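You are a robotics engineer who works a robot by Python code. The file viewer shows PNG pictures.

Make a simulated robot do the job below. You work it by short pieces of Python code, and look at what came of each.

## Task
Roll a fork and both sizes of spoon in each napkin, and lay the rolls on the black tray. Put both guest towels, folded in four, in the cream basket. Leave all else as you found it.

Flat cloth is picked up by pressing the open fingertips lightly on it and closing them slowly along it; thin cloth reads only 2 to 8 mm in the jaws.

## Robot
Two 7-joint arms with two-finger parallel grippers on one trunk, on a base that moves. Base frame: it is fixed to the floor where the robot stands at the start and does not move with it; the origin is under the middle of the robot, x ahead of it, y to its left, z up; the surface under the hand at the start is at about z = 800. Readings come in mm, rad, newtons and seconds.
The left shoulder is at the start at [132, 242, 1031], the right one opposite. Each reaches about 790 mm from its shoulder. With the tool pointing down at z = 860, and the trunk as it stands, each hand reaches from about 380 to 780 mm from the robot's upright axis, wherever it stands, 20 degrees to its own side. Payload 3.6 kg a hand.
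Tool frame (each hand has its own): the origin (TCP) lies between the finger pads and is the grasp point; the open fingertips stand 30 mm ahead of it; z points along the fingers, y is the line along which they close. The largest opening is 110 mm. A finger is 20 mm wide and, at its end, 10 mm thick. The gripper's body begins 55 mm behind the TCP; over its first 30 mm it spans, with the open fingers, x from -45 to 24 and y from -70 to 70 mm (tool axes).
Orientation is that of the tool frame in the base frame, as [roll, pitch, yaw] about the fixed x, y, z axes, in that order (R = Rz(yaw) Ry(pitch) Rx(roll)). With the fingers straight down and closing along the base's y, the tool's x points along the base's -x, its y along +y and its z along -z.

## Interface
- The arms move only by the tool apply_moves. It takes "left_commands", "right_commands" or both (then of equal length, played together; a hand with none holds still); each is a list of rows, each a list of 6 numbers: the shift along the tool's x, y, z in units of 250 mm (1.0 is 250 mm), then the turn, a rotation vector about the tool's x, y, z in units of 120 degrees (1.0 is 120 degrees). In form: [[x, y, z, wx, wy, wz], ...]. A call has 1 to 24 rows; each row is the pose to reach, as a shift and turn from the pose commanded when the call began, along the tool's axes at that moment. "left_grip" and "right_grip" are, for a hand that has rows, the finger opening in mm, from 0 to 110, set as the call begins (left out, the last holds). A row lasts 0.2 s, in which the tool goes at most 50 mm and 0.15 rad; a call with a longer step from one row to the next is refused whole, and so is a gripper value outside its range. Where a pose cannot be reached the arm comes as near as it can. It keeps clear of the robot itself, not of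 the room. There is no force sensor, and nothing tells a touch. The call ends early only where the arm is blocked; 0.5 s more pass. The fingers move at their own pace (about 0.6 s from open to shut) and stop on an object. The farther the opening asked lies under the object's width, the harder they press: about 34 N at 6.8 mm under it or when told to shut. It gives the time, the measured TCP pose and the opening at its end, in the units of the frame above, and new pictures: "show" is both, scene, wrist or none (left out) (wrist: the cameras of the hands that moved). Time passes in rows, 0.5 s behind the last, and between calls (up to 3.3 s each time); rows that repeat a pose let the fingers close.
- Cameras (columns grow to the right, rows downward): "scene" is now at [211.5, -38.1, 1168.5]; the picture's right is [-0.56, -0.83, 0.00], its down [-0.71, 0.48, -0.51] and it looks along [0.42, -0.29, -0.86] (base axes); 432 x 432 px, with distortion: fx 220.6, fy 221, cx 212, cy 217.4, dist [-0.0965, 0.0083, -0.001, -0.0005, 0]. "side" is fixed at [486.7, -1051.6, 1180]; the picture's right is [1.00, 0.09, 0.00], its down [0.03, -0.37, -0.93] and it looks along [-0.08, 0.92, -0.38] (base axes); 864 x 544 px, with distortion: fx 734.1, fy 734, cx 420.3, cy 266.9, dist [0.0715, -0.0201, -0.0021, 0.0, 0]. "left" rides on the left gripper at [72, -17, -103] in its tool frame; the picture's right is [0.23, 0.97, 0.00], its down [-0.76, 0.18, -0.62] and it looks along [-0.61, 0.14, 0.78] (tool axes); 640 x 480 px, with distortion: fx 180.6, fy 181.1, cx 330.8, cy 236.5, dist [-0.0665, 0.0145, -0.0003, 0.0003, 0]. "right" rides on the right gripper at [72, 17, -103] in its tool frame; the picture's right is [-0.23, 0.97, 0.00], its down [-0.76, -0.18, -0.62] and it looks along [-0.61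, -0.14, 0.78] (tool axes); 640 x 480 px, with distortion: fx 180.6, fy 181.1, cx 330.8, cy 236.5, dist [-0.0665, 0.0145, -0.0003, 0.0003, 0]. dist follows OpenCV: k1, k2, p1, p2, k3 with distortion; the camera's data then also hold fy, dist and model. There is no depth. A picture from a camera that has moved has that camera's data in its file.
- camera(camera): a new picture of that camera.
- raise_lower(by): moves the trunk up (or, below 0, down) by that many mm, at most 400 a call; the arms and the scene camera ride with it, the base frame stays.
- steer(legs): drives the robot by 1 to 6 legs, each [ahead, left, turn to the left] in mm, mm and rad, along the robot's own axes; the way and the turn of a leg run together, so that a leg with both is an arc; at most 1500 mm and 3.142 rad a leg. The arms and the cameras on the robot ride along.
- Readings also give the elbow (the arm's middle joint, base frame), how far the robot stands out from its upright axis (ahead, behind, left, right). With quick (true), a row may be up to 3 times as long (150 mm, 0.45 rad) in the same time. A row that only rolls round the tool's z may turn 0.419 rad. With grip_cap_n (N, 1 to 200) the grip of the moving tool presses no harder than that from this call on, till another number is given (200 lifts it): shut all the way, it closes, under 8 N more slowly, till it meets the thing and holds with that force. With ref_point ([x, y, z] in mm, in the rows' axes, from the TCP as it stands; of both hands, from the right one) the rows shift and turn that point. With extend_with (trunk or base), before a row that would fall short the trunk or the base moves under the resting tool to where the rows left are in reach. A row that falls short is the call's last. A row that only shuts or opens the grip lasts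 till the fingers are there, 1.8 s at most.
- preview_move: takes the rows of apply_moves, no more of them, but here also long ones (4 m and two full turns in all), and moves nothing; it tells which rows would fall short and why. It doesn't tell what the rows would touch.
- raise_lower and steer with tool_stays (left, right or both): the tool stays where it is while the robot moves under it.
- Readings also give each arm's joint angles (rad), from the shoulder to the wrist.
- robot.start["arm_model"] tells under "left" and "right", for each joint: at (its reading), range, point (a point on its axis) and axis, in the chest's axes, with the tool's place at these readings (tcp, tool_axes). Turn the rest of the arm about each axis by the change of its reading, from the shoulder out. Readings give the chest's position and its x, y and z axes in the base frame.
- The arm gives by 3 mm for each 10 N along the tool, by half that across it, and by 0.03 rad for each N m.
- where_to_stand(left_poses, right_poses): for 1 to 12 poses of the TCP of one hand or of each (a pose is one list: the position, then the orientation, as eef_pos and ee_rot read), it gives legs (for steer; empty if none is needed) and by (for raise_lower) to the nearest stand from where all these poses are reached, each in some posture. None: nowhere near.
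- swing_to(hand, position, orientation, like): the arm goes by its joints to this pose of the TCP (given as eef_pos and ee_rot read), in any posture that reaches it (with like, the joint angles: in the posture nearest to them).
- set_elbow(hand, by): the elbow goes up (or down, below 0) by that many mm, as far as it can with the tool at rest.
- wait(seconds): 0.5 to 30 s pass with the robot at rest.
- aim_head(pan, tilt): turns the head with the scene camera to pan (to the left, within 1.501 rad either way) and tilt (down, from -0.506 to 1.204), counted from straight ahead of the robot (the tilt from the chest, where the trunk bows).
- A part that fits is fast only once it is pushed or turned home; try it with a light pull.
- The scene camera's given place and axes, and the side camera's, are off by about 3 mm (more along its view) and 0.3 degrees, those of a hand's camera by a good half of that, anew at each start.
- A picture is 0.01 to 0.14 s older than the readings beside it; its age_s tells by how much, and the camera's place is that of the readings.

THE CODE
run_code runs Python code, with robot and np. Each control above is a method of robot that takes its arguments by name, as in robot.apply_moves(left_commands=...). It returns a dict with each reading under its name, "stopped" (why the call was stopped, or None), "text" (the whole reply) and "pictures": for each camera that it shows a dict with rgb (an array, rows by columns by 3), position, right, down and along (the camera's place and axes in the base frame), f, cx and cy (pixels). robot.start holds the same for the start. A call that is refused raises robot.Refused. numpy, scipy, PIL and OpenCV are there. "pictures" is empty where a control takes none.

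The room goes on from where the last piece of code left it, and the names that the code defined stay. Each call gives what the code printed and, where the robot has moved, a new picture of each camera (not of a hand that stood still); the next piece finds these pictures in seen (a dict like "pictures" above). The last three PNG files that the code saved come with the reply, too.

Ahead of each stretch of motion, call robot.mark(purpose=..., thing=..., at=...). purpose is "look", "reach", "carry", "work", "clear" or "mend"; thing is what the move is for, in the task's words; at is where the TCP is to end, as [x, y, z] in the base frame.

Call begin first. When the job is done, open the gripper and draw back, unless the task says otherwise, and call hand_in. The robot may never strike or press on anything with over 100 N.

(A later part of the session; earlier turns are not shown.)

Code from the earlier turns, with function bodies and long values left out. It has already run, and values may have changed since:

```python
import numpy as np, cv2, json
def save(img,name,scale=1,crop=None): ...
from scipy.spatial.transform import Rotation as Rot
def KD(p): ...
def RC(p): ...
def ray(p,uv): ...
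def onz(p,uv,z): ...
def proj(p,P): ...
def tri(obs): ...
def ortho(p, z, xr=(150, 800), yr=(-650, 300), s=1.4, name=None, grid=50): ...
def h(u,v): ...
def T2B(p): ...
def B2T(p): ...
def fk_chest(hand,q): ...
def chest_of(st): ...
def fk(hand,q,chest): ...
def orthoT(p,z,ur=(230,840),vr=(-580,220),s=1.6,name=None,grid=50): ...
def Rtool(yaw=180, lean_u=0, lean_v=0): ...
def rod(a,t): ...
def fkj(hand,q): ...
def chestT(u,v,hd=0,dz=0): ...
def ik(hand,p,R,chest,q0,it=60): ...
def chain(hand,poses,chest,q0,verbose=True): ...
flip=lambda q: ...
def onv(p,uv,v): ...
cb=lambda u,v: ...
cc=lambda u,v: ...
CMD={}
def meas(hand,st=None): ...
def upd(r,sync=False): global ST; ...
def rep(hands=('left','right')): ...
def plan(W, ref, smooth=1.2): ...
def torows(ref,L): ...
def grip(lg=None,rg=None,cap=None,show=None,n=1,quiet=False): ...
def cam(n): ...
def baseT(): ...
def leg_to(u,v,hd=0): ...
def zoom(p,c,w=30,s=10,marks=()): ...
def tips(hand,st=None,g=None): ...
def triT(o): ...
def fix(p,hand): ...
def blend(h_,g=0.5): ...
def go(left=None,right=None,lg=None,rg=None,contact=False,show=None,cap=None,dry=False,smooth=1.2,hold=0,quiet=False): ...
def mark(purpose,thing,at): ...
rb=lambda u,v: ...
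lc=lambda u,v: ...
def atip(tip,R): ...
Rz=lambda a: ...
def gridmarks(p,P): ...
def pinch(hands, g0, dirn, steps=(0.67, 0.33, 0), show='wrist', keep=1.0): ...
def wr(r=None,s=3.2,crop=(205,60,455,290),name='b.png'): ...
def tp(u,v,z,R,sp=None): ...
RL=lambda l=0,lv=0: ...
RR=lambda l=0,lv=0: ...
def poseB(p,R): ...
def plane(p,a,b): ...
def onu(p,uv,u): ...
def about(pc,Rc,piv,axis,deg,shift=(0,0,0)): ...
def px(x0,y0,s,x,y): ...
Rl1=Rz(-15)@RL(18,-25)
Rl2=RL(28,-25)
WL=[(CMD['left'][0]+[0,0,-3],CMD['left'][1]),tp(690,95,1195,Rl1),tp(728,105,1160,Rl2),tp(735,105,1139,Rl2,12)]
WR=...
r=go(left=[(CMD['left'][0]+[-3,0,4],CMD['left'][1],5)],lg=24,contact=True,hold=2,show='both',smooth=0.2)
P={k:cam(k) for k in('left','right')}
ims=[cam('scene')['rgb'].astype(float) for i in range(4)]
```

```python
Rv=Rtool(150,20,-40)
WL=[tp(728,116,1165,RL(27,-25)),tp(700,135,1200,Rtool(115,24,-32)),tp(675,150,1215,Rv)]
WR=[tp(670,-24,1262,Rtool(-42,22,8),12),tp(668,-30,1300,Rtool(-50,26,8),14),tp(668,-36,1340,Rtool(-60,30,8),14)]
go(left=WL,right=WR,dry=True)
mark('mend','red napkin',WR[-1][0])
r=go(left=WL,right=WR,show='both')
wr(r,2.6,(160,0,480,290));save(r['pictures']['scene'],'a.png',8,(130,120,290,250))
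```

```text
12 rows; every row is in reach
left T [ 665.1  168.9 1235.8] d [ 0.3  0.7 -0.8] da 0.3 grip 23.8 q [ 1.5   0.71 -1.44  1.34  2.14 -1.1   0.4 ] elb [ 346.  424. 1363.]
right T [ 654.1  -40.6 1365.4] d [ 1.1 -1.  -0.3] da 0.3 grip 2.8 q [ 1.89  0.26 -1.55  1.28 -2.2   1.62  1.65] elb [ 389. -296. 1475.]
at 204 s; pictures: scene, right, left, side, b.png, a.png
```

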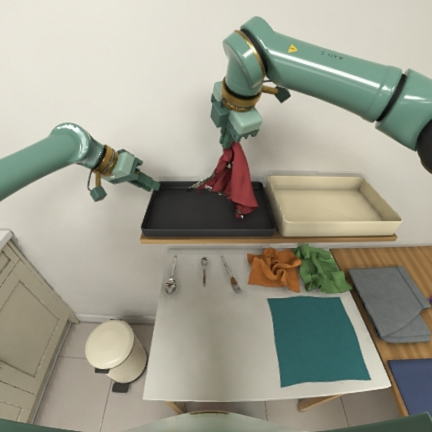

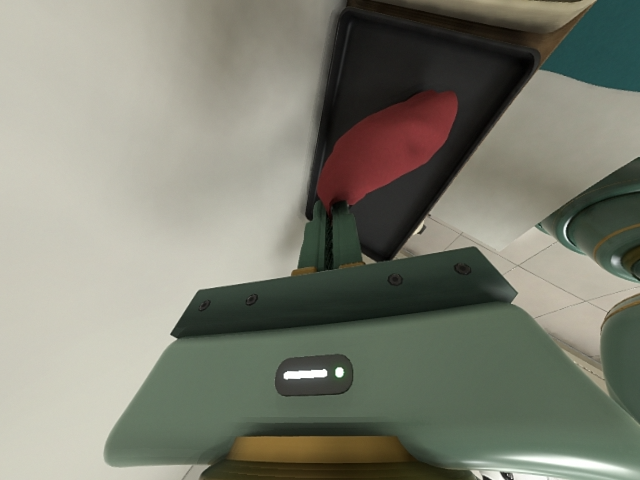

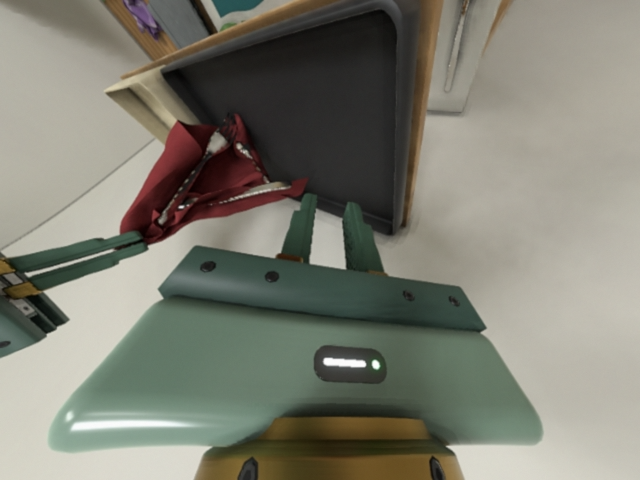

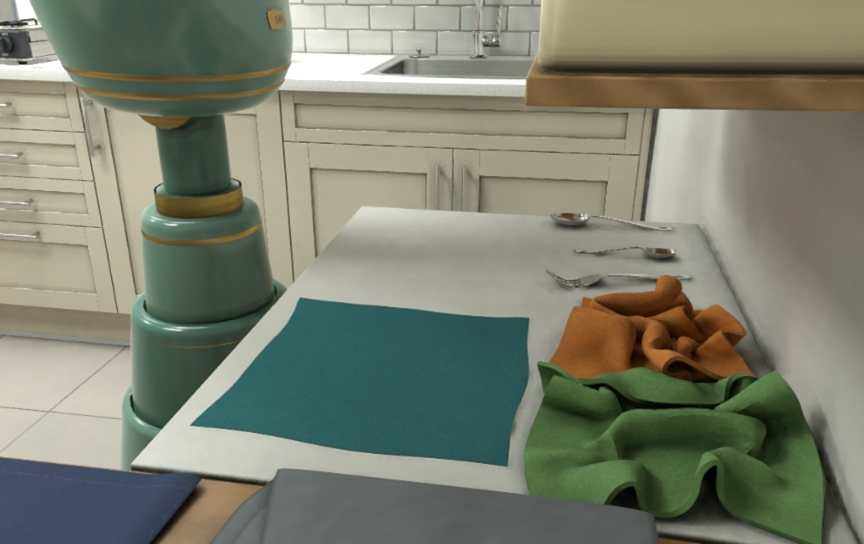

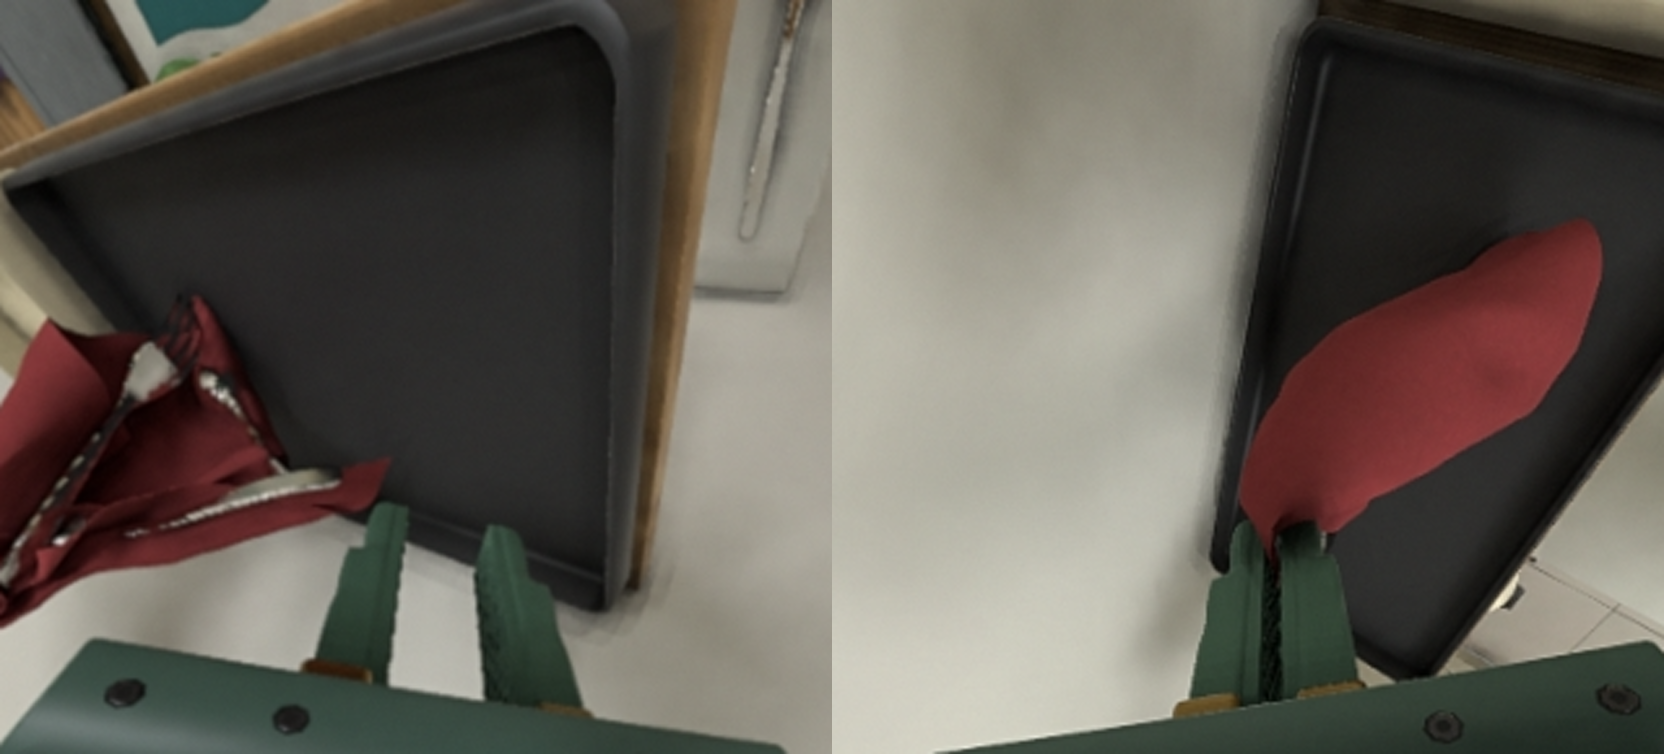

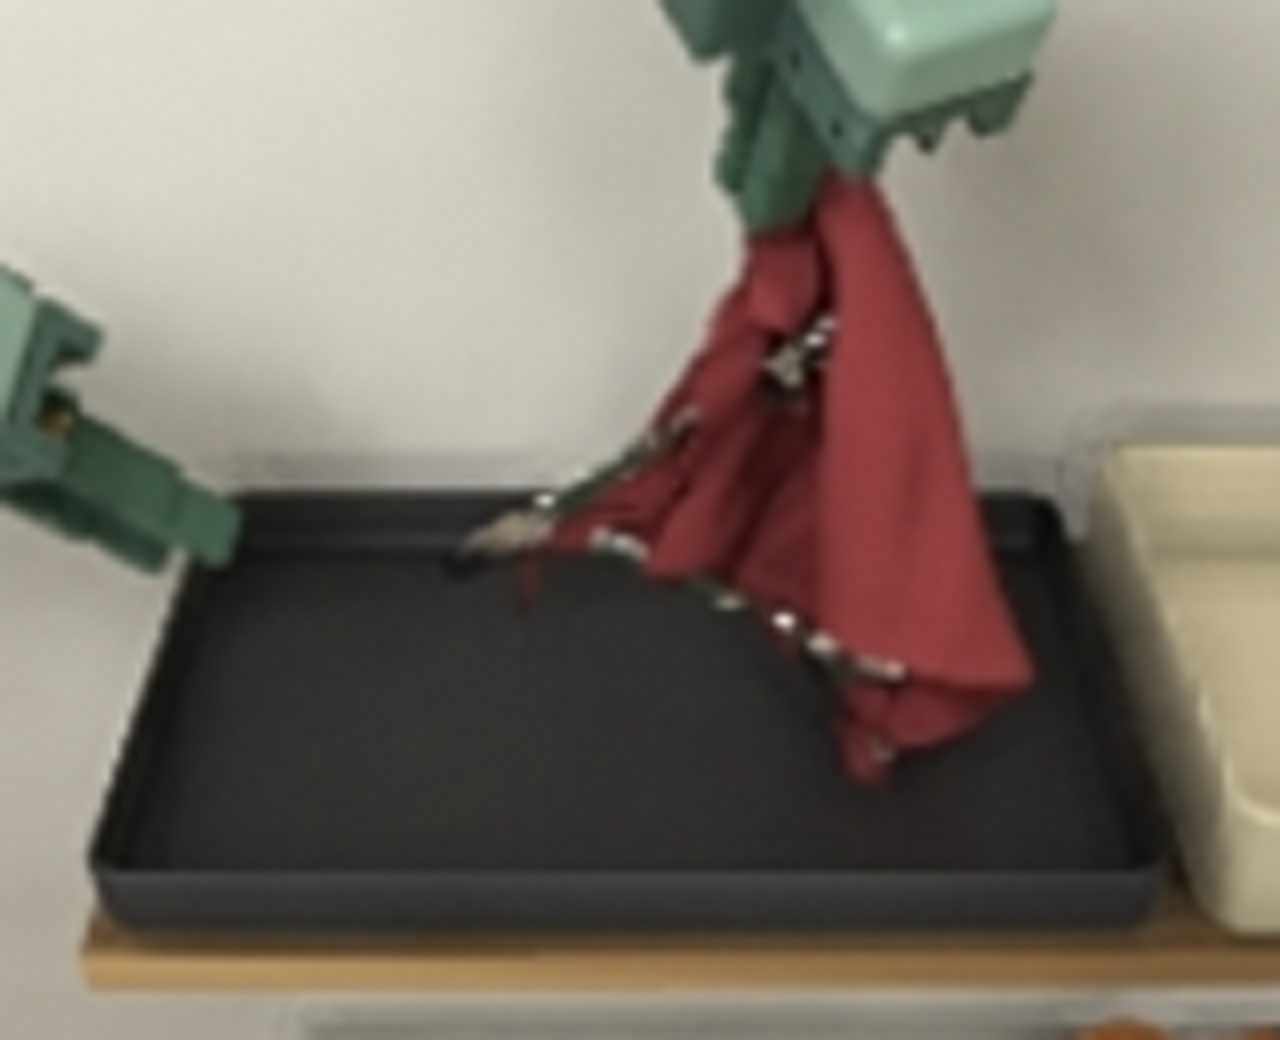

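```python
L8=fix(r['pictures']['left'],'left');Sc8=r['pictures']['scene']
ims=[cam('left')['rgb'].astype(float) for i in range(4)]
La=np.mean(ims,0).astype(np.uint8)
g=(255*(La/255.)**0.75).astype(np.uint8)
save(np.rot90(g[100:260,110:320],-1),'a.png',8)
ims=[cam('scene')['rgb'].astype(float) for i in range(4)]
save(np.mean(ims,0).astype(np.uint8),'b.png',14,(180,135,270,225))
```

```text
at 205 s; pictures: a.png, b.png
```

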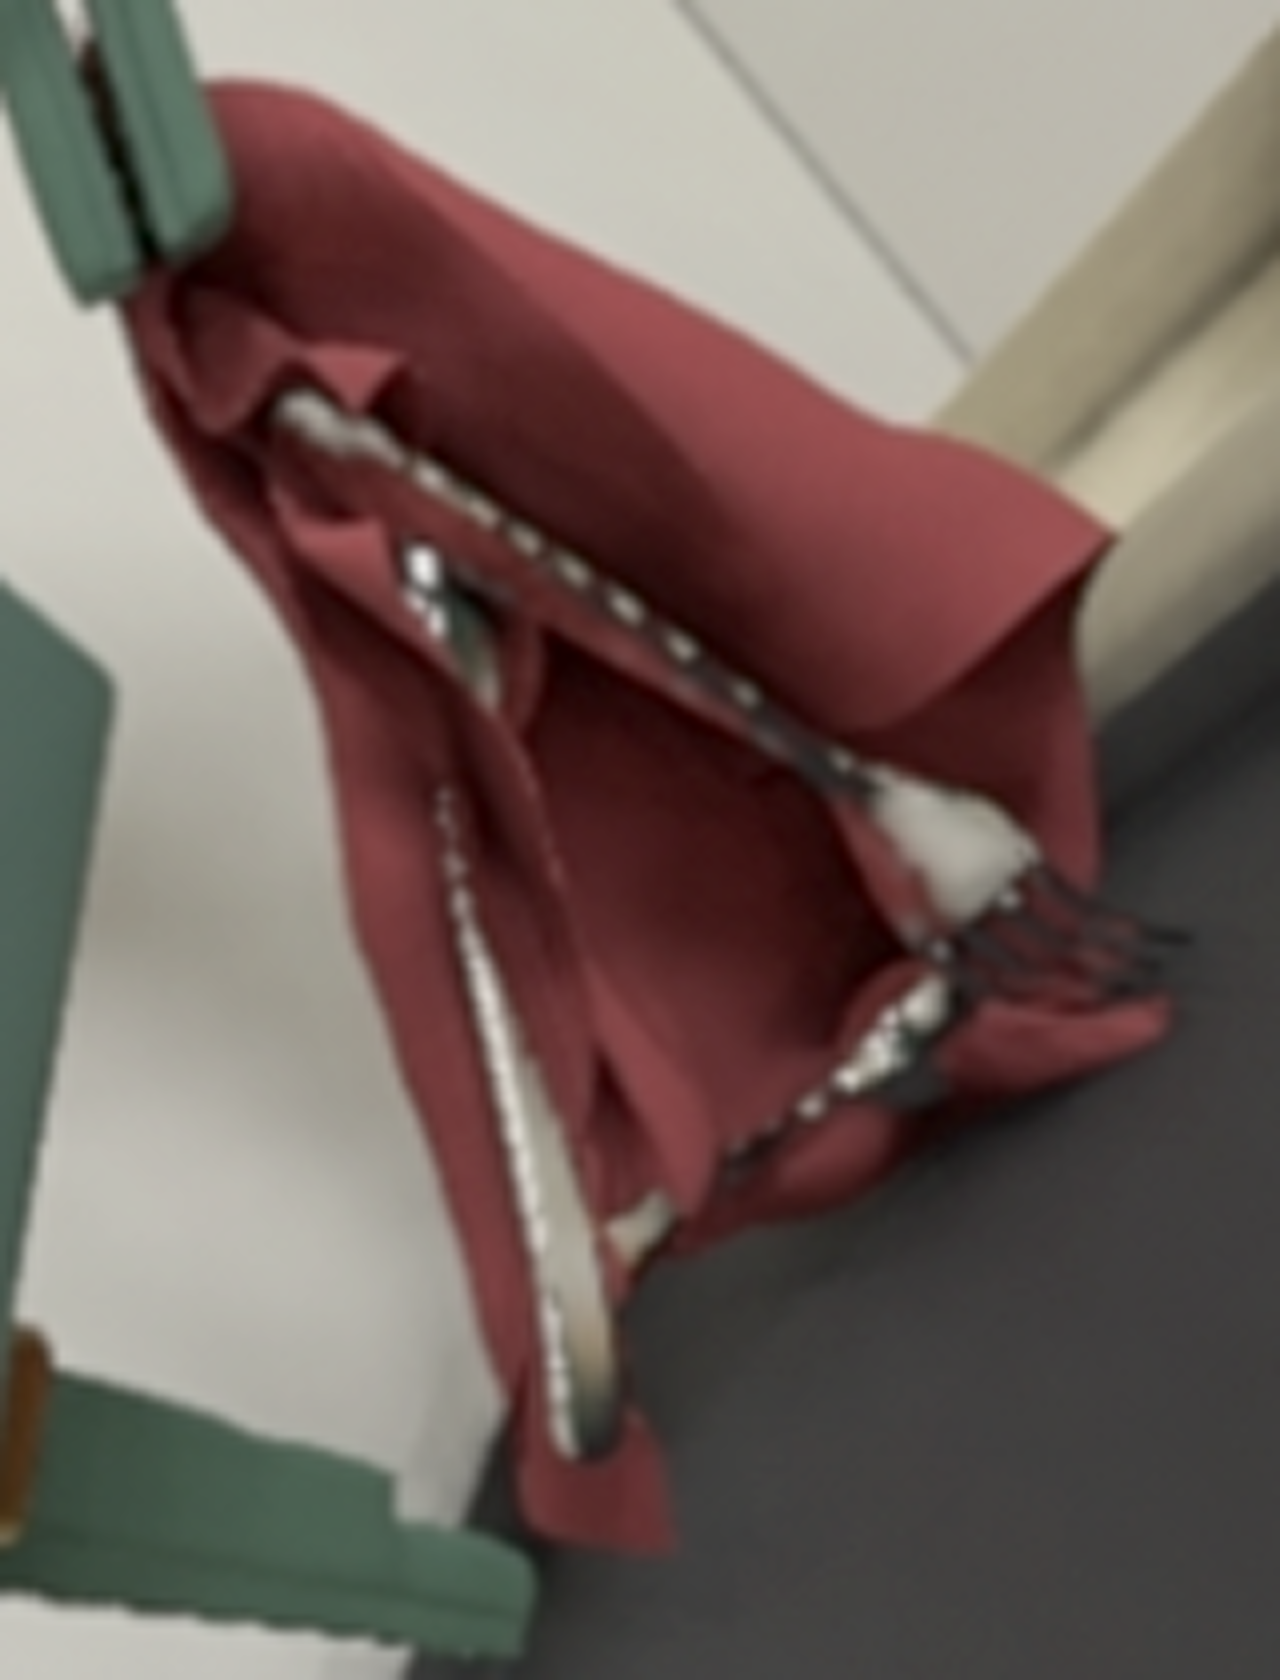

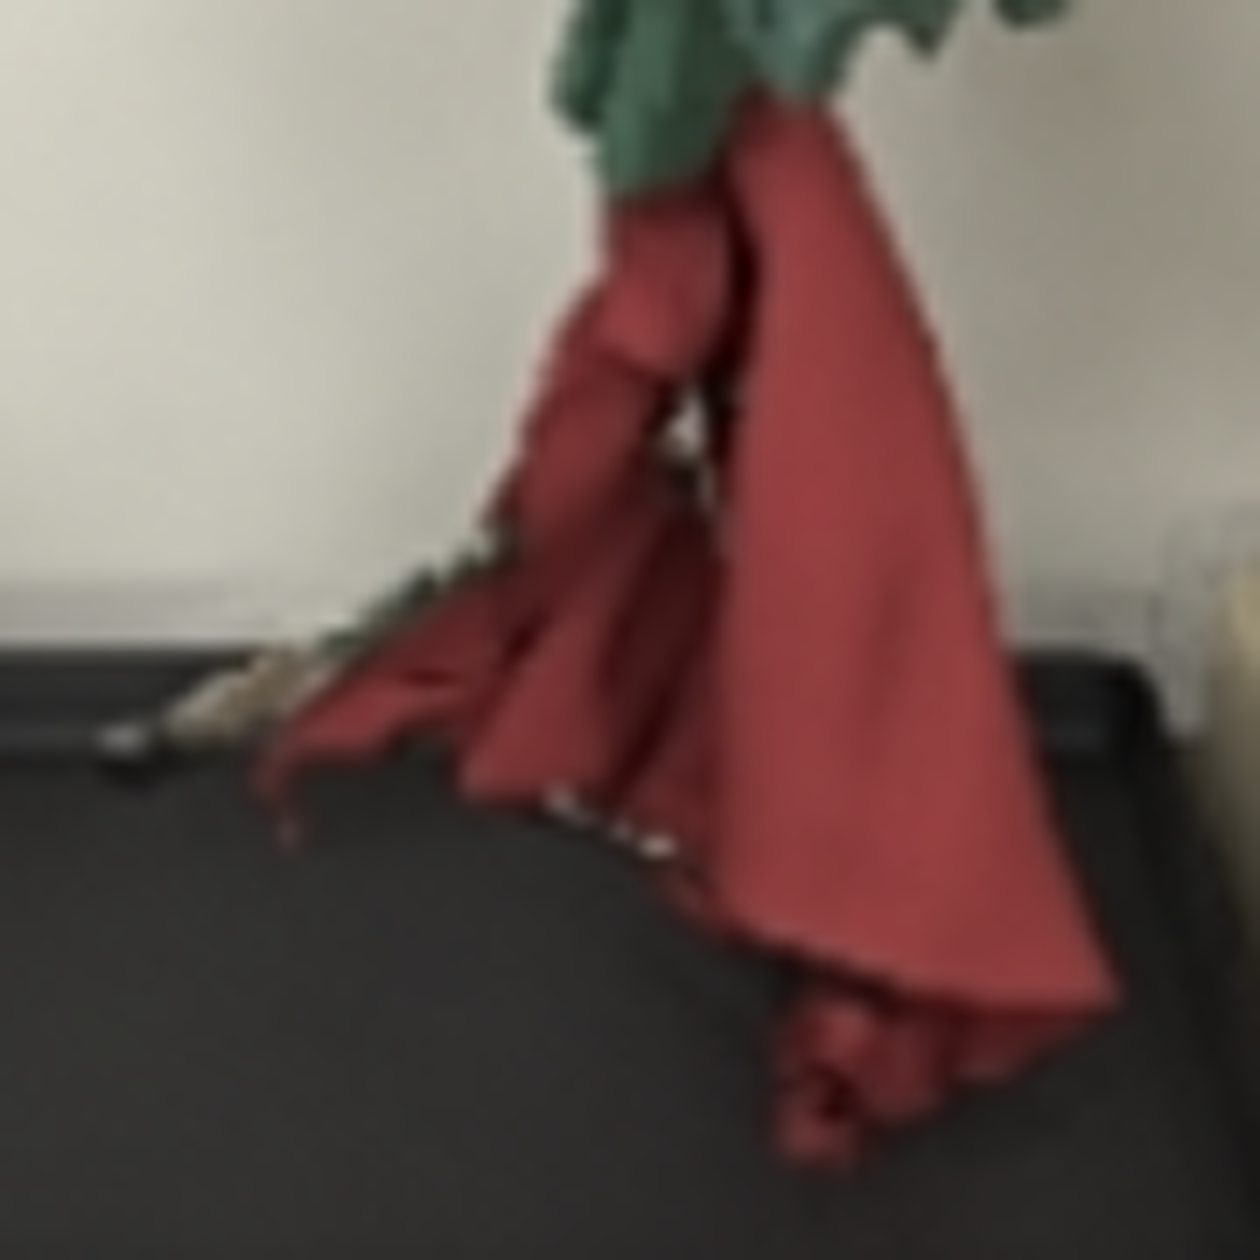

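```python
def lp(x,y): # from the rotated zoom
    return (110+(y+.5)/8-.5, 100+(160*8-1-x+.5)/8-.5)
L8=fix(cam('left'),'left');Sc8=cam('scene')
sp=lambda x,y:px(180,135,14,x,y)
for nm,a,b in[('L end',(585,1450),(110,750)),('corner A',(672,1550),(290,845)),('corner right',(1115,540),(1118,998)),('bottom',(1170,1015),(820,1165)),('fork end',(290,405),(685,410)),('S end',(620,1250),(540,795)),('L neck',(445,800),(490,530))]:
    print(nm,triT([(L8,lp(*a)),(Sc8,sp(*b))]))
print('tines on floor',B2T(onz(L8,lp(1190,937),1126)))
```

```text
L end (array([ 698.7,   71. , 1195. ]), [1.6, 1.6])
corner A (array([ 731.3,   37.1, 1148.9]), [0.9, 0.9])
corner right (array([ 624.2, -124.1, 1191.5]), [0.1, 0.1])
bottom (array([ 650. ,  -75.2, 1128.5]), [1.0, 1.0])
fork end (array([ 663.7,  -36.2, 1304.3]), [11.5, 11.5])
S end (array([ 724.1,  -17.4, 1176.1]), [6.4, 6.4])
L neck (array([ 681. ,   -5.6, 1260.5]), [2.3, 2.3])
tines on floor [ 648.63293223 -107.18902408 1126.        ]
at 205 s; pictures: none, as the robot has not moved
```

```python
E=np.array([698.7,71,1195.]);ax=np.array([681,-5.6,1260.5])-E;ax/=np.linalg.norm(ax);print(ax)
def Rfrom(z,x):
    z=np.array(z,float);z/=np.linalg.norm(z);x=np.array(x,float);x=x-z*(x@z);x/=np.linalg.norm(x);return np.stack([x,np.cross(z,x),z],1)
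zz=np.array([0.25,-0.62,-0.74]);zz=zz-ax*(zz@ax)
Rg=Rfrom(zz,-ax);print(Rg.round(2))
G=E+ax*22
W=[(atip(G-Rg[:,2]*50,Rg),Rg)]
go(left=W,dry=True)
mark('mend','large spoon',atip(G,Rg))
r=go(left=W,lg=34,show='both')
L9=fix(r['pictures']['left'],'left');Sc9=r['pictures']['scene']
save(L9,'a.png',6,(230,100,420,270));save(Sc9,'b.png',10,(140,130,275,235))
```

```text
[-0.17297252 -0.74857034  0.64009605]
[[ 0.17  0.95  0.24]
 [ 0.75  0.03 -0.66]
 [-0.64  0.3  -0.71]]
11 rows; every row is in reach
left T [ 675.7  108.  1265.4] d [ 0.2  0.5 -0.4] da 0.2 grip 33.8 q [ 1.44  0.5  -1.22  1.14  2.18 -1.34 -0.74] elb [ 378.  368. 1347.]
at 207 s; pictures: scene, left, side, a.png, b.png
```

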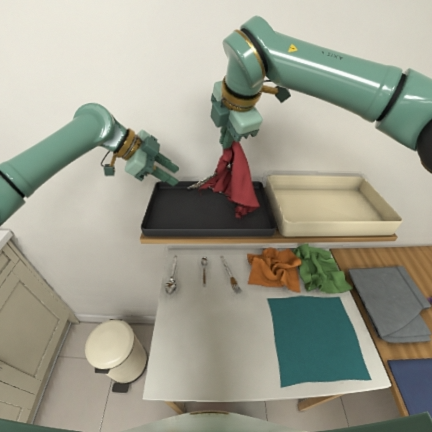

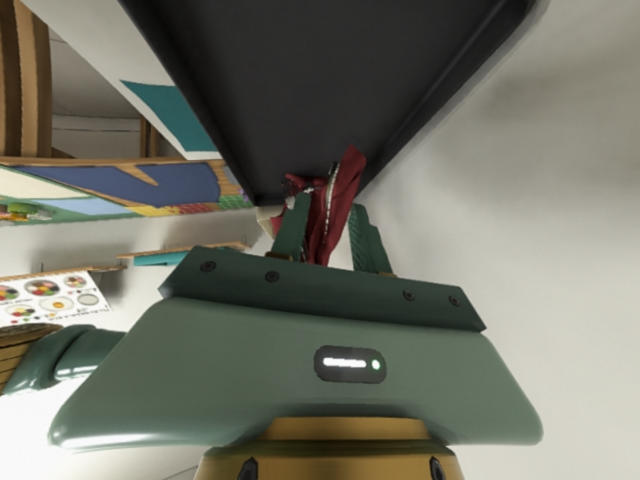

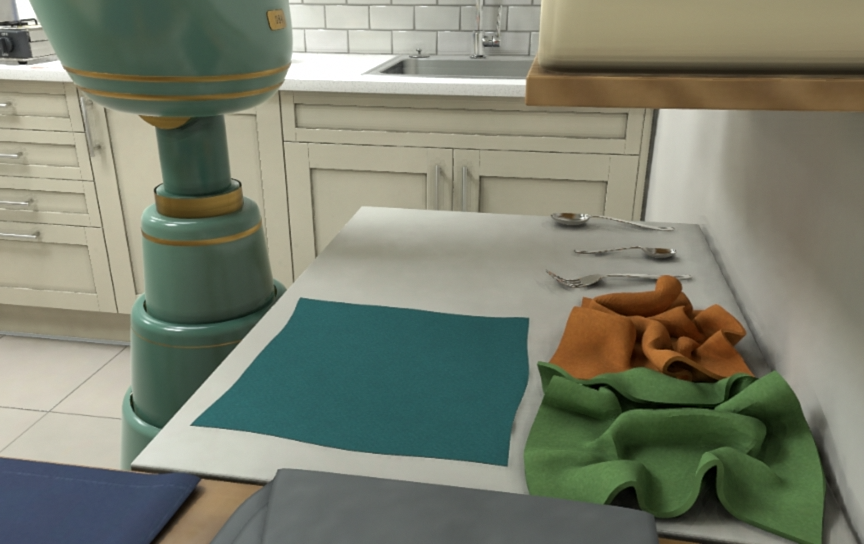

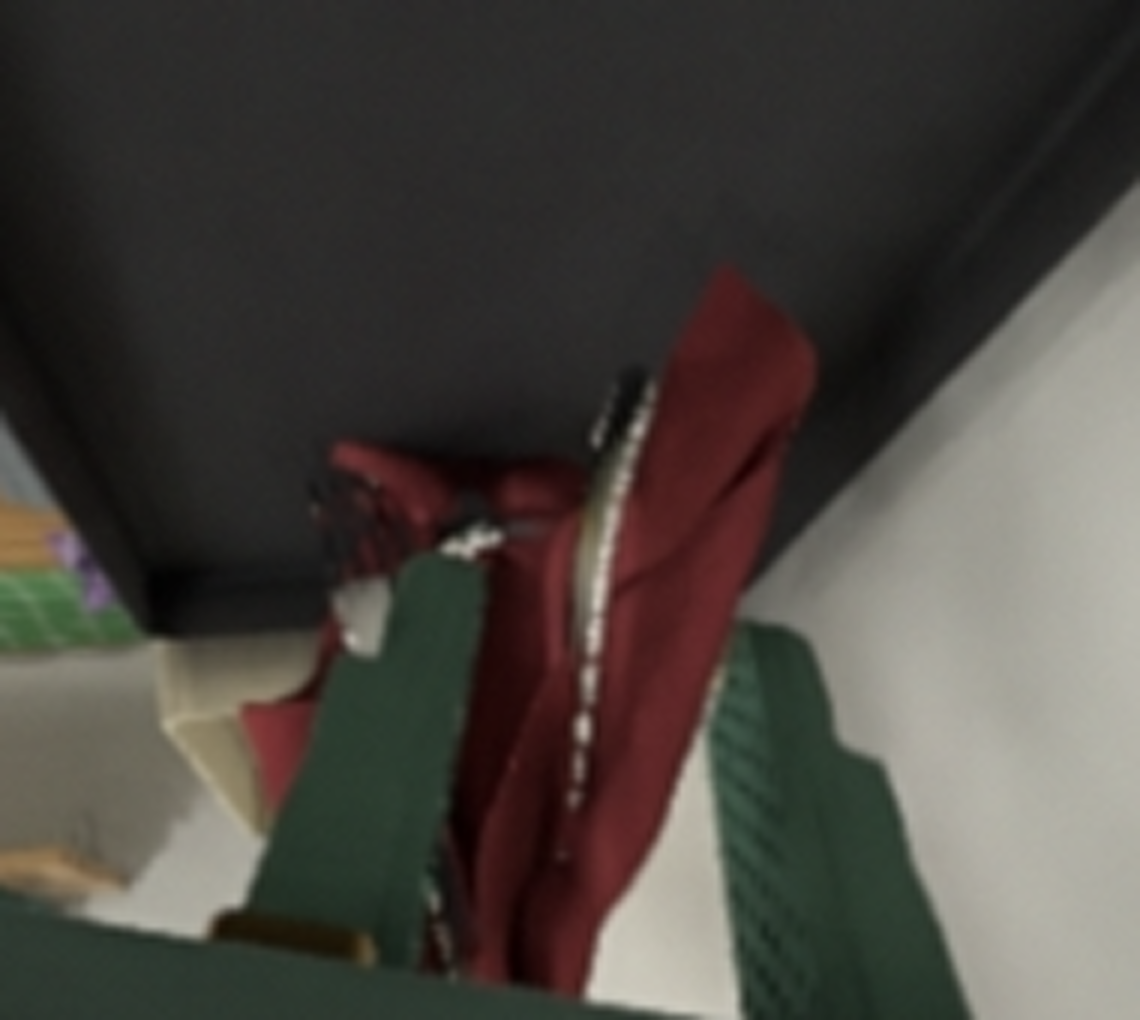

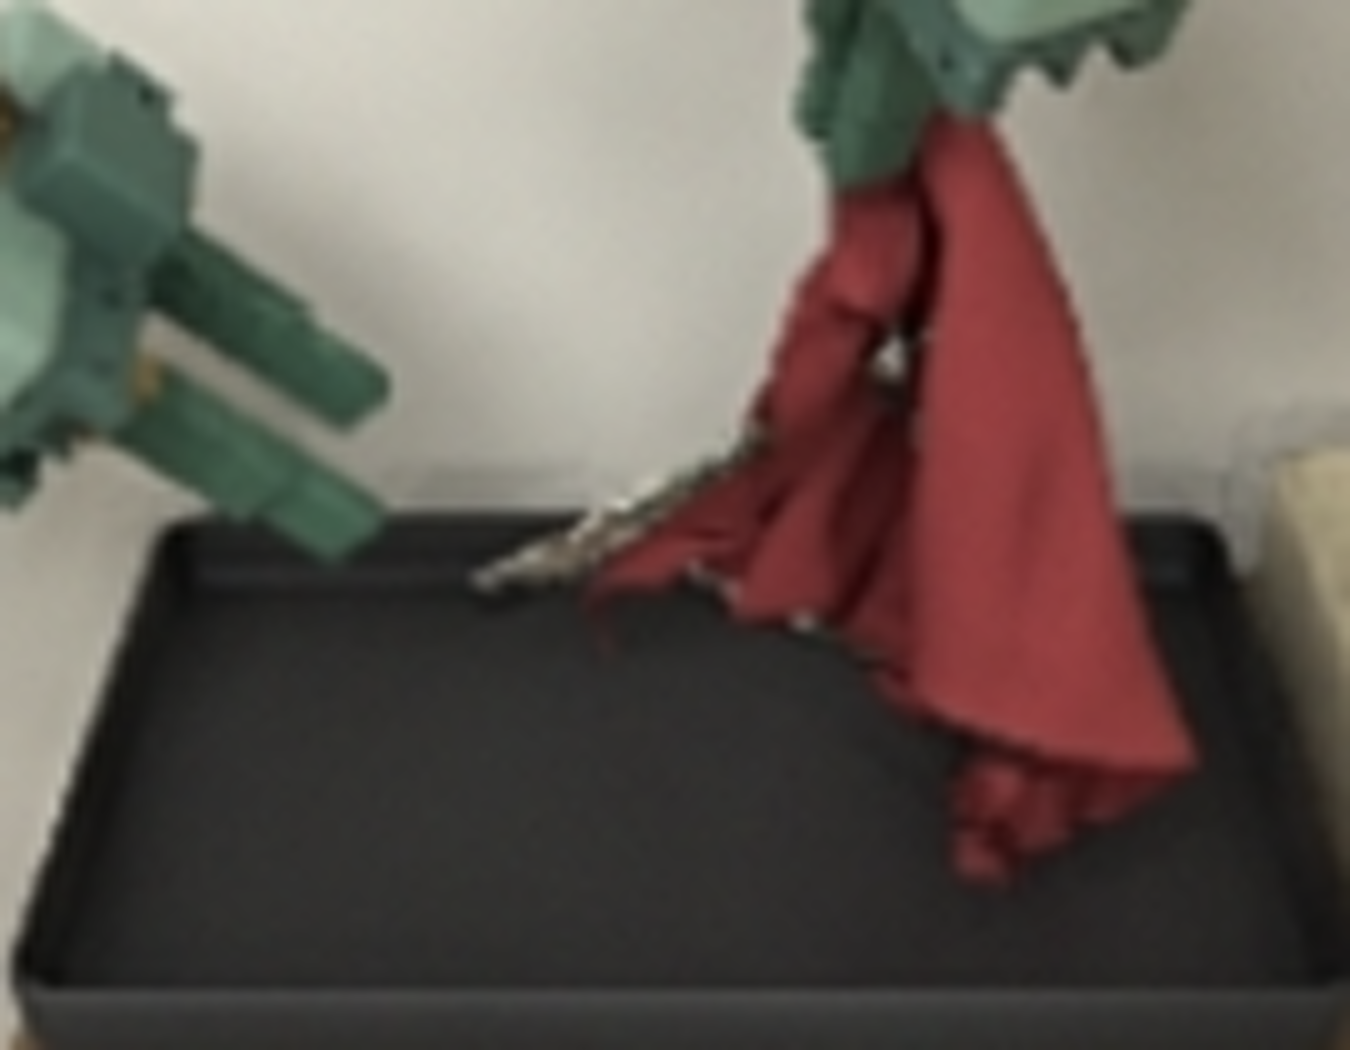

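```python
E,e=triT([(L8,lp(585,1455)),(L9,px(230,100,6,636,372)),(Sc9,px(140,130,10,472,585))]);print(E,e)
print(triT([(L8,lp(585,1455)),(L9,px(230,100,6,636,372))]))
print('A',triT([(L8,lp(672,1550)),(L9,px(230,100,6,727,265))]))
def online(pa,qa,qb,pb,qs):
    d1=ray(pa,qa)[0];d2=ray(pa,qb)[0];n=np.cross(d1,d2);o=np.array(pa['position']);out=[]
    for q in qs:
        d=ray(pb,q)[0];oo=np.array(pb['position']);out.append(B2T(oo+d*(n@(o-oo)/(n@d))))
    return np.array(out)
H=online(L8,lp(580,1400),lp(540,1200),L9,[px(230,100,6,*q) for q in[(625,420),(608,480),(595,560),(588,640)]])
pl,Rl=meas('left');print(H.round(1));print(((H-pl)@Rl).round(1),((E-pl)@Rl).round(1))
```

```text
[ 699.2   72.5 1194.8] [2.1, 0.7, 1.5]
(array([ 701.9,   66.8, 1191.1]), [0.3, 0.3])
A (array([ 740. ,   26.2, 1141.4]), [0.4, 0.4])
[[ 701.2   58.1 1195.6]
 [ 698.5   51.1 1203.5]
 [ 697.5   37.3 1213.1]
 [ 698.3   18.7 1223.2]]
[[ 11.8   2.2  88.7]
 [  1.1   1.6  87.1]
 [-15.7   3.   89.2]
 [-35.8   6.1  94.6]] [22.8  0.5 79.2]
at 207 s; pictures: none, as the robot has not moved
```

```python
G=pl+Rl@np.array([-6,2,85.5])
Rg2=Rl@Rot.from_euler('x',10,degrees=True).as_matrix();print(Rg2[:,2].round(2))
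tipG=G+Rg2[:,2]*7
go(left=[(atip(G-Rg2[:,2]*25,Rg2),Rg2),(atip(tipG,Rg2),Rg2,14)],lg=24)
r=grip(lg=0,cap=15,n=2,show='both')
save(r['pictures']['left'],'a.png',6,(230,100,420,270));save(r['pictures']['scene'],'b.png',10,(140,130,275,235))
```

```text
[ 0.07 -0.66 -0.75]
left T [ 694.4   59.6 1227.8] d [-1.3 -2.5  1.3] da 0.5 grip 23.5 q [ 1.47  0.18 -1.2   0.61  2.32 -1.56 -0.92] elb [ 408.  268. 1355.]
left T [ 694.7   60.  1228.2] d [-0.9 -2.   1.7] da 0.4 grip 2.1 q [ 1.47  0.17 -1.2   0.6   2.31 -1.56 -0.92] elb [ 404.  271. 1358.]
at 211 s; pictures: scene, left, side, a.png, b.png
```

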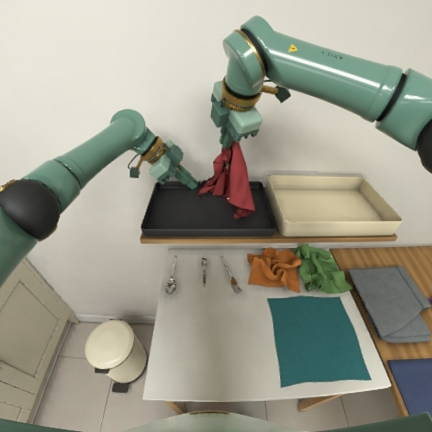

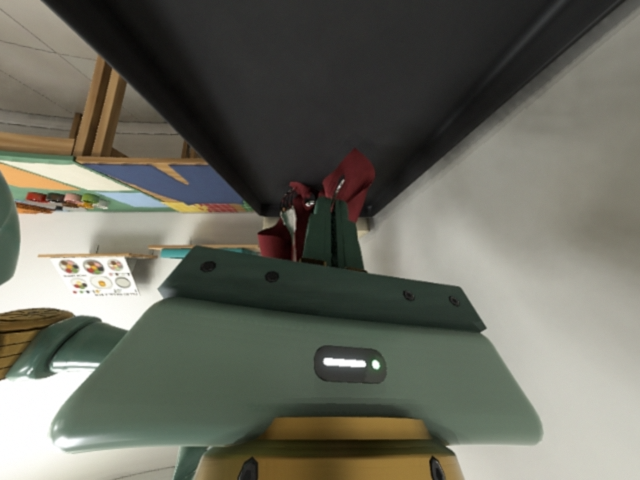

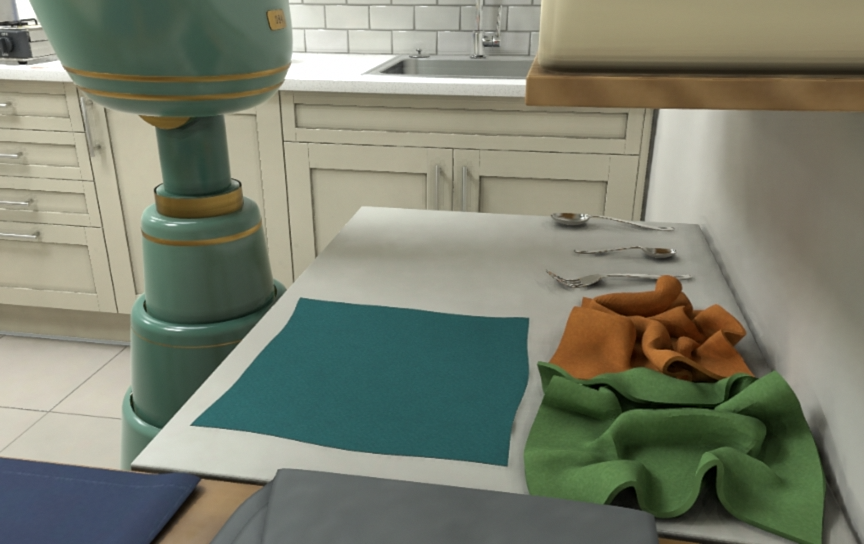

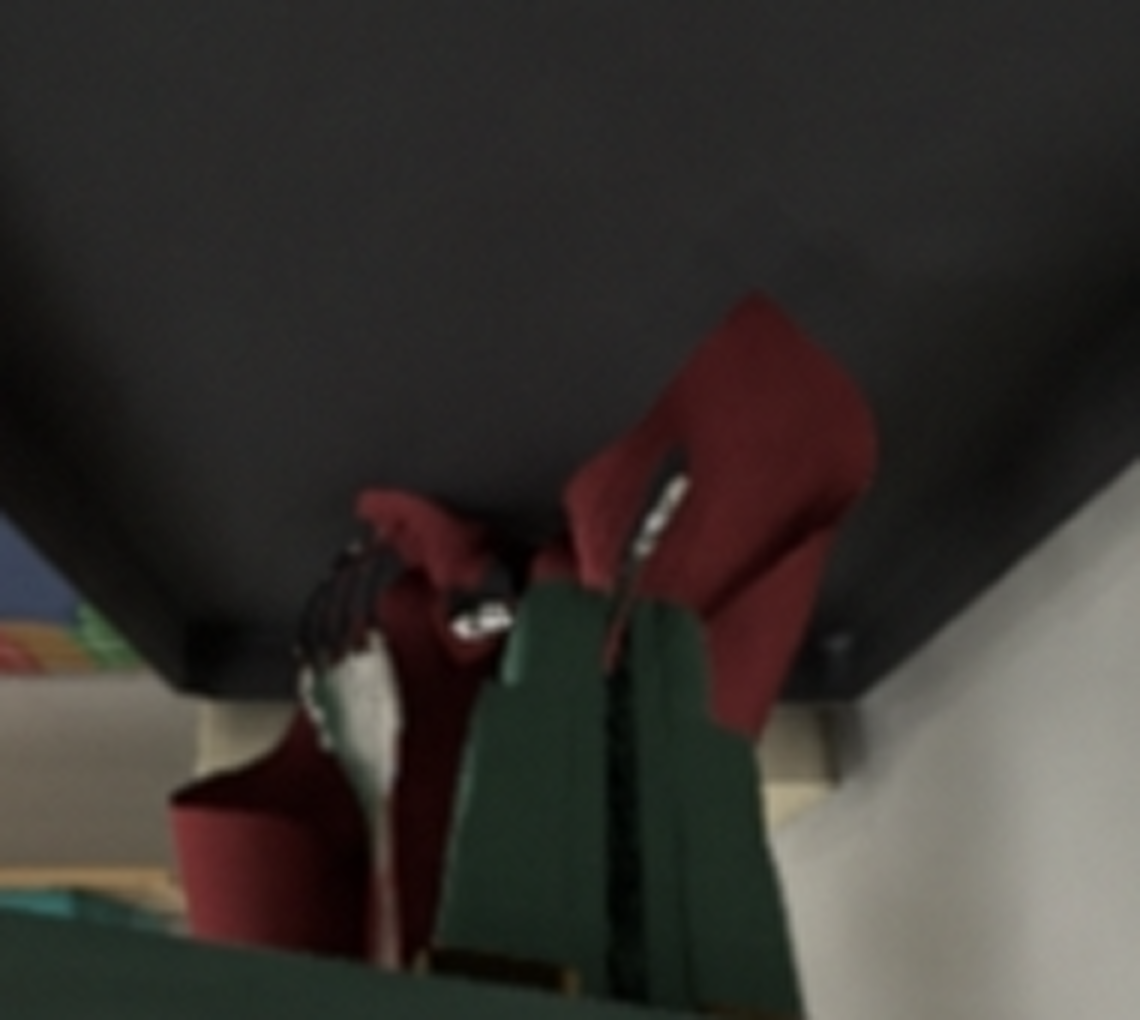

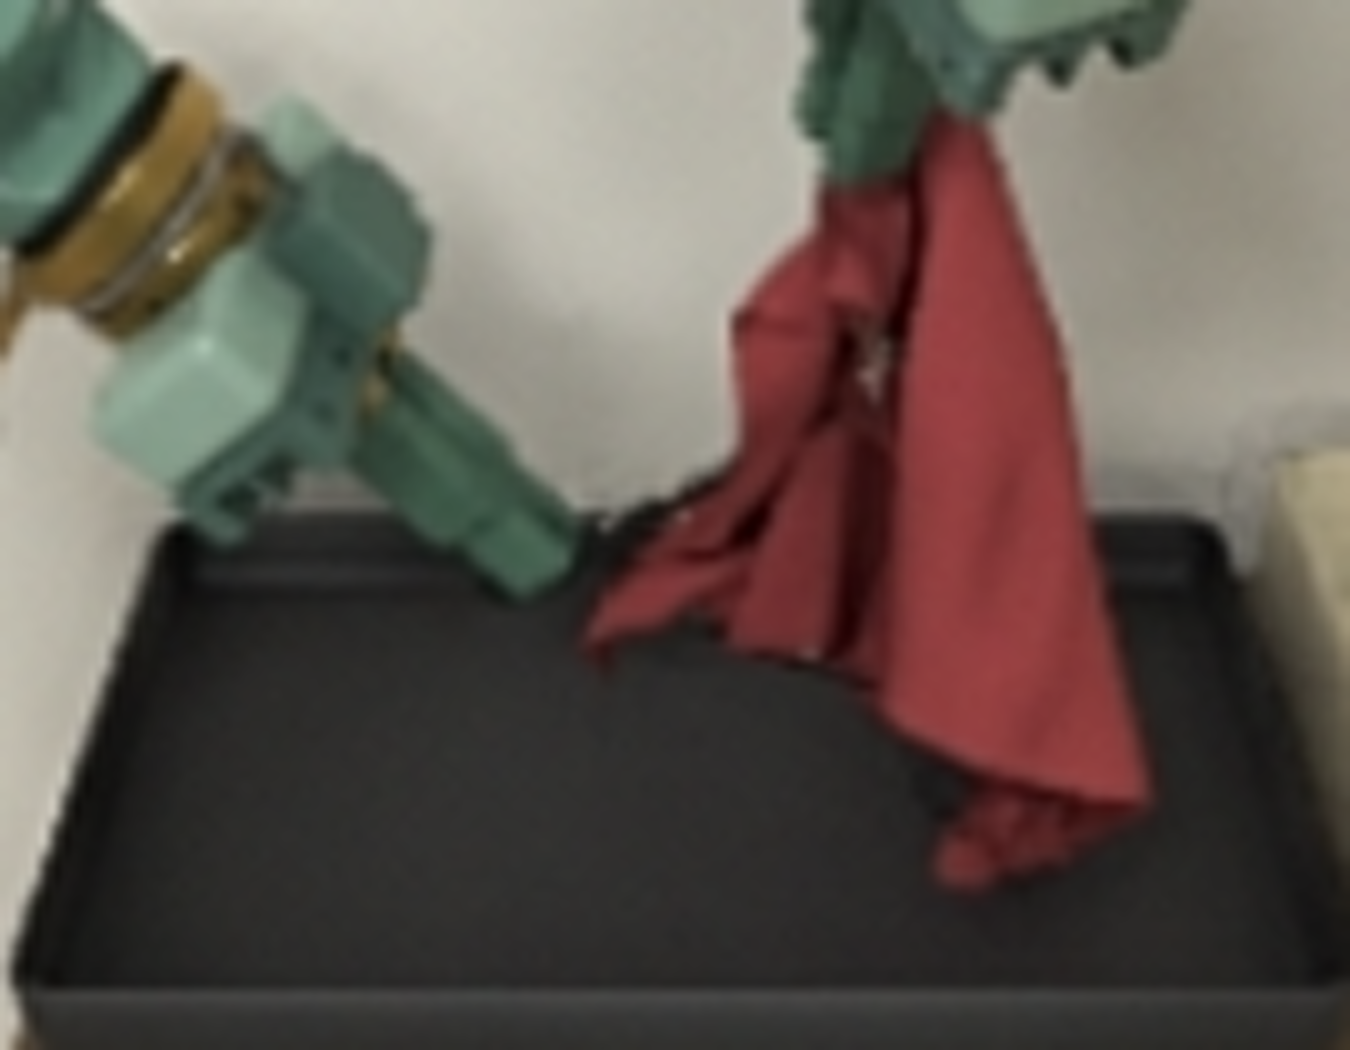

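```python
pc,Rc=CMD['left']
W=[(pc+np.array([3,52,-28.]),Rc,9)]
mark('mend','large spoon',W[0][0])
try: r=go(left=W,contact=True,show='both',hold=1)
except RuntimeError as e: print(e)
rep()
P={k:cam(k) for k in('left','right')}
wr({'pictures':P},3.6,(220,80,450,290));save(cam('scene'),'a.png',10,(140,130,275,235))
```

```text
left T [ 698.1  115.2 1199. ] d [-0.5  1.1  0.5] da 0.4 grip 2.1 q [ 1.41  0.25 -1.16  0.59  2.32 -1.6  -1.02] elb [ 398.  297. 1339.]
left T [ 698.1  115.2 1199. ] d [-0.5  1.1  0.5] da 0.4 grip 2.1 q [ 1.41  0.25 -1.16  0.59  2.32 -1.6  -1.02] elb [ 398.  297. 1339.]
right T [ 654.   -40.7 1365.7] d [ 1.  -1.1 -0. ] da 0.3 grip 2.8 q [ 1.89  0.26 -1.55  1.28 -2.2   1.62  1.65] elb [ 389. -294. 1473.]
at 214 s; pictures: scene, left, side, b.png, a.png
```

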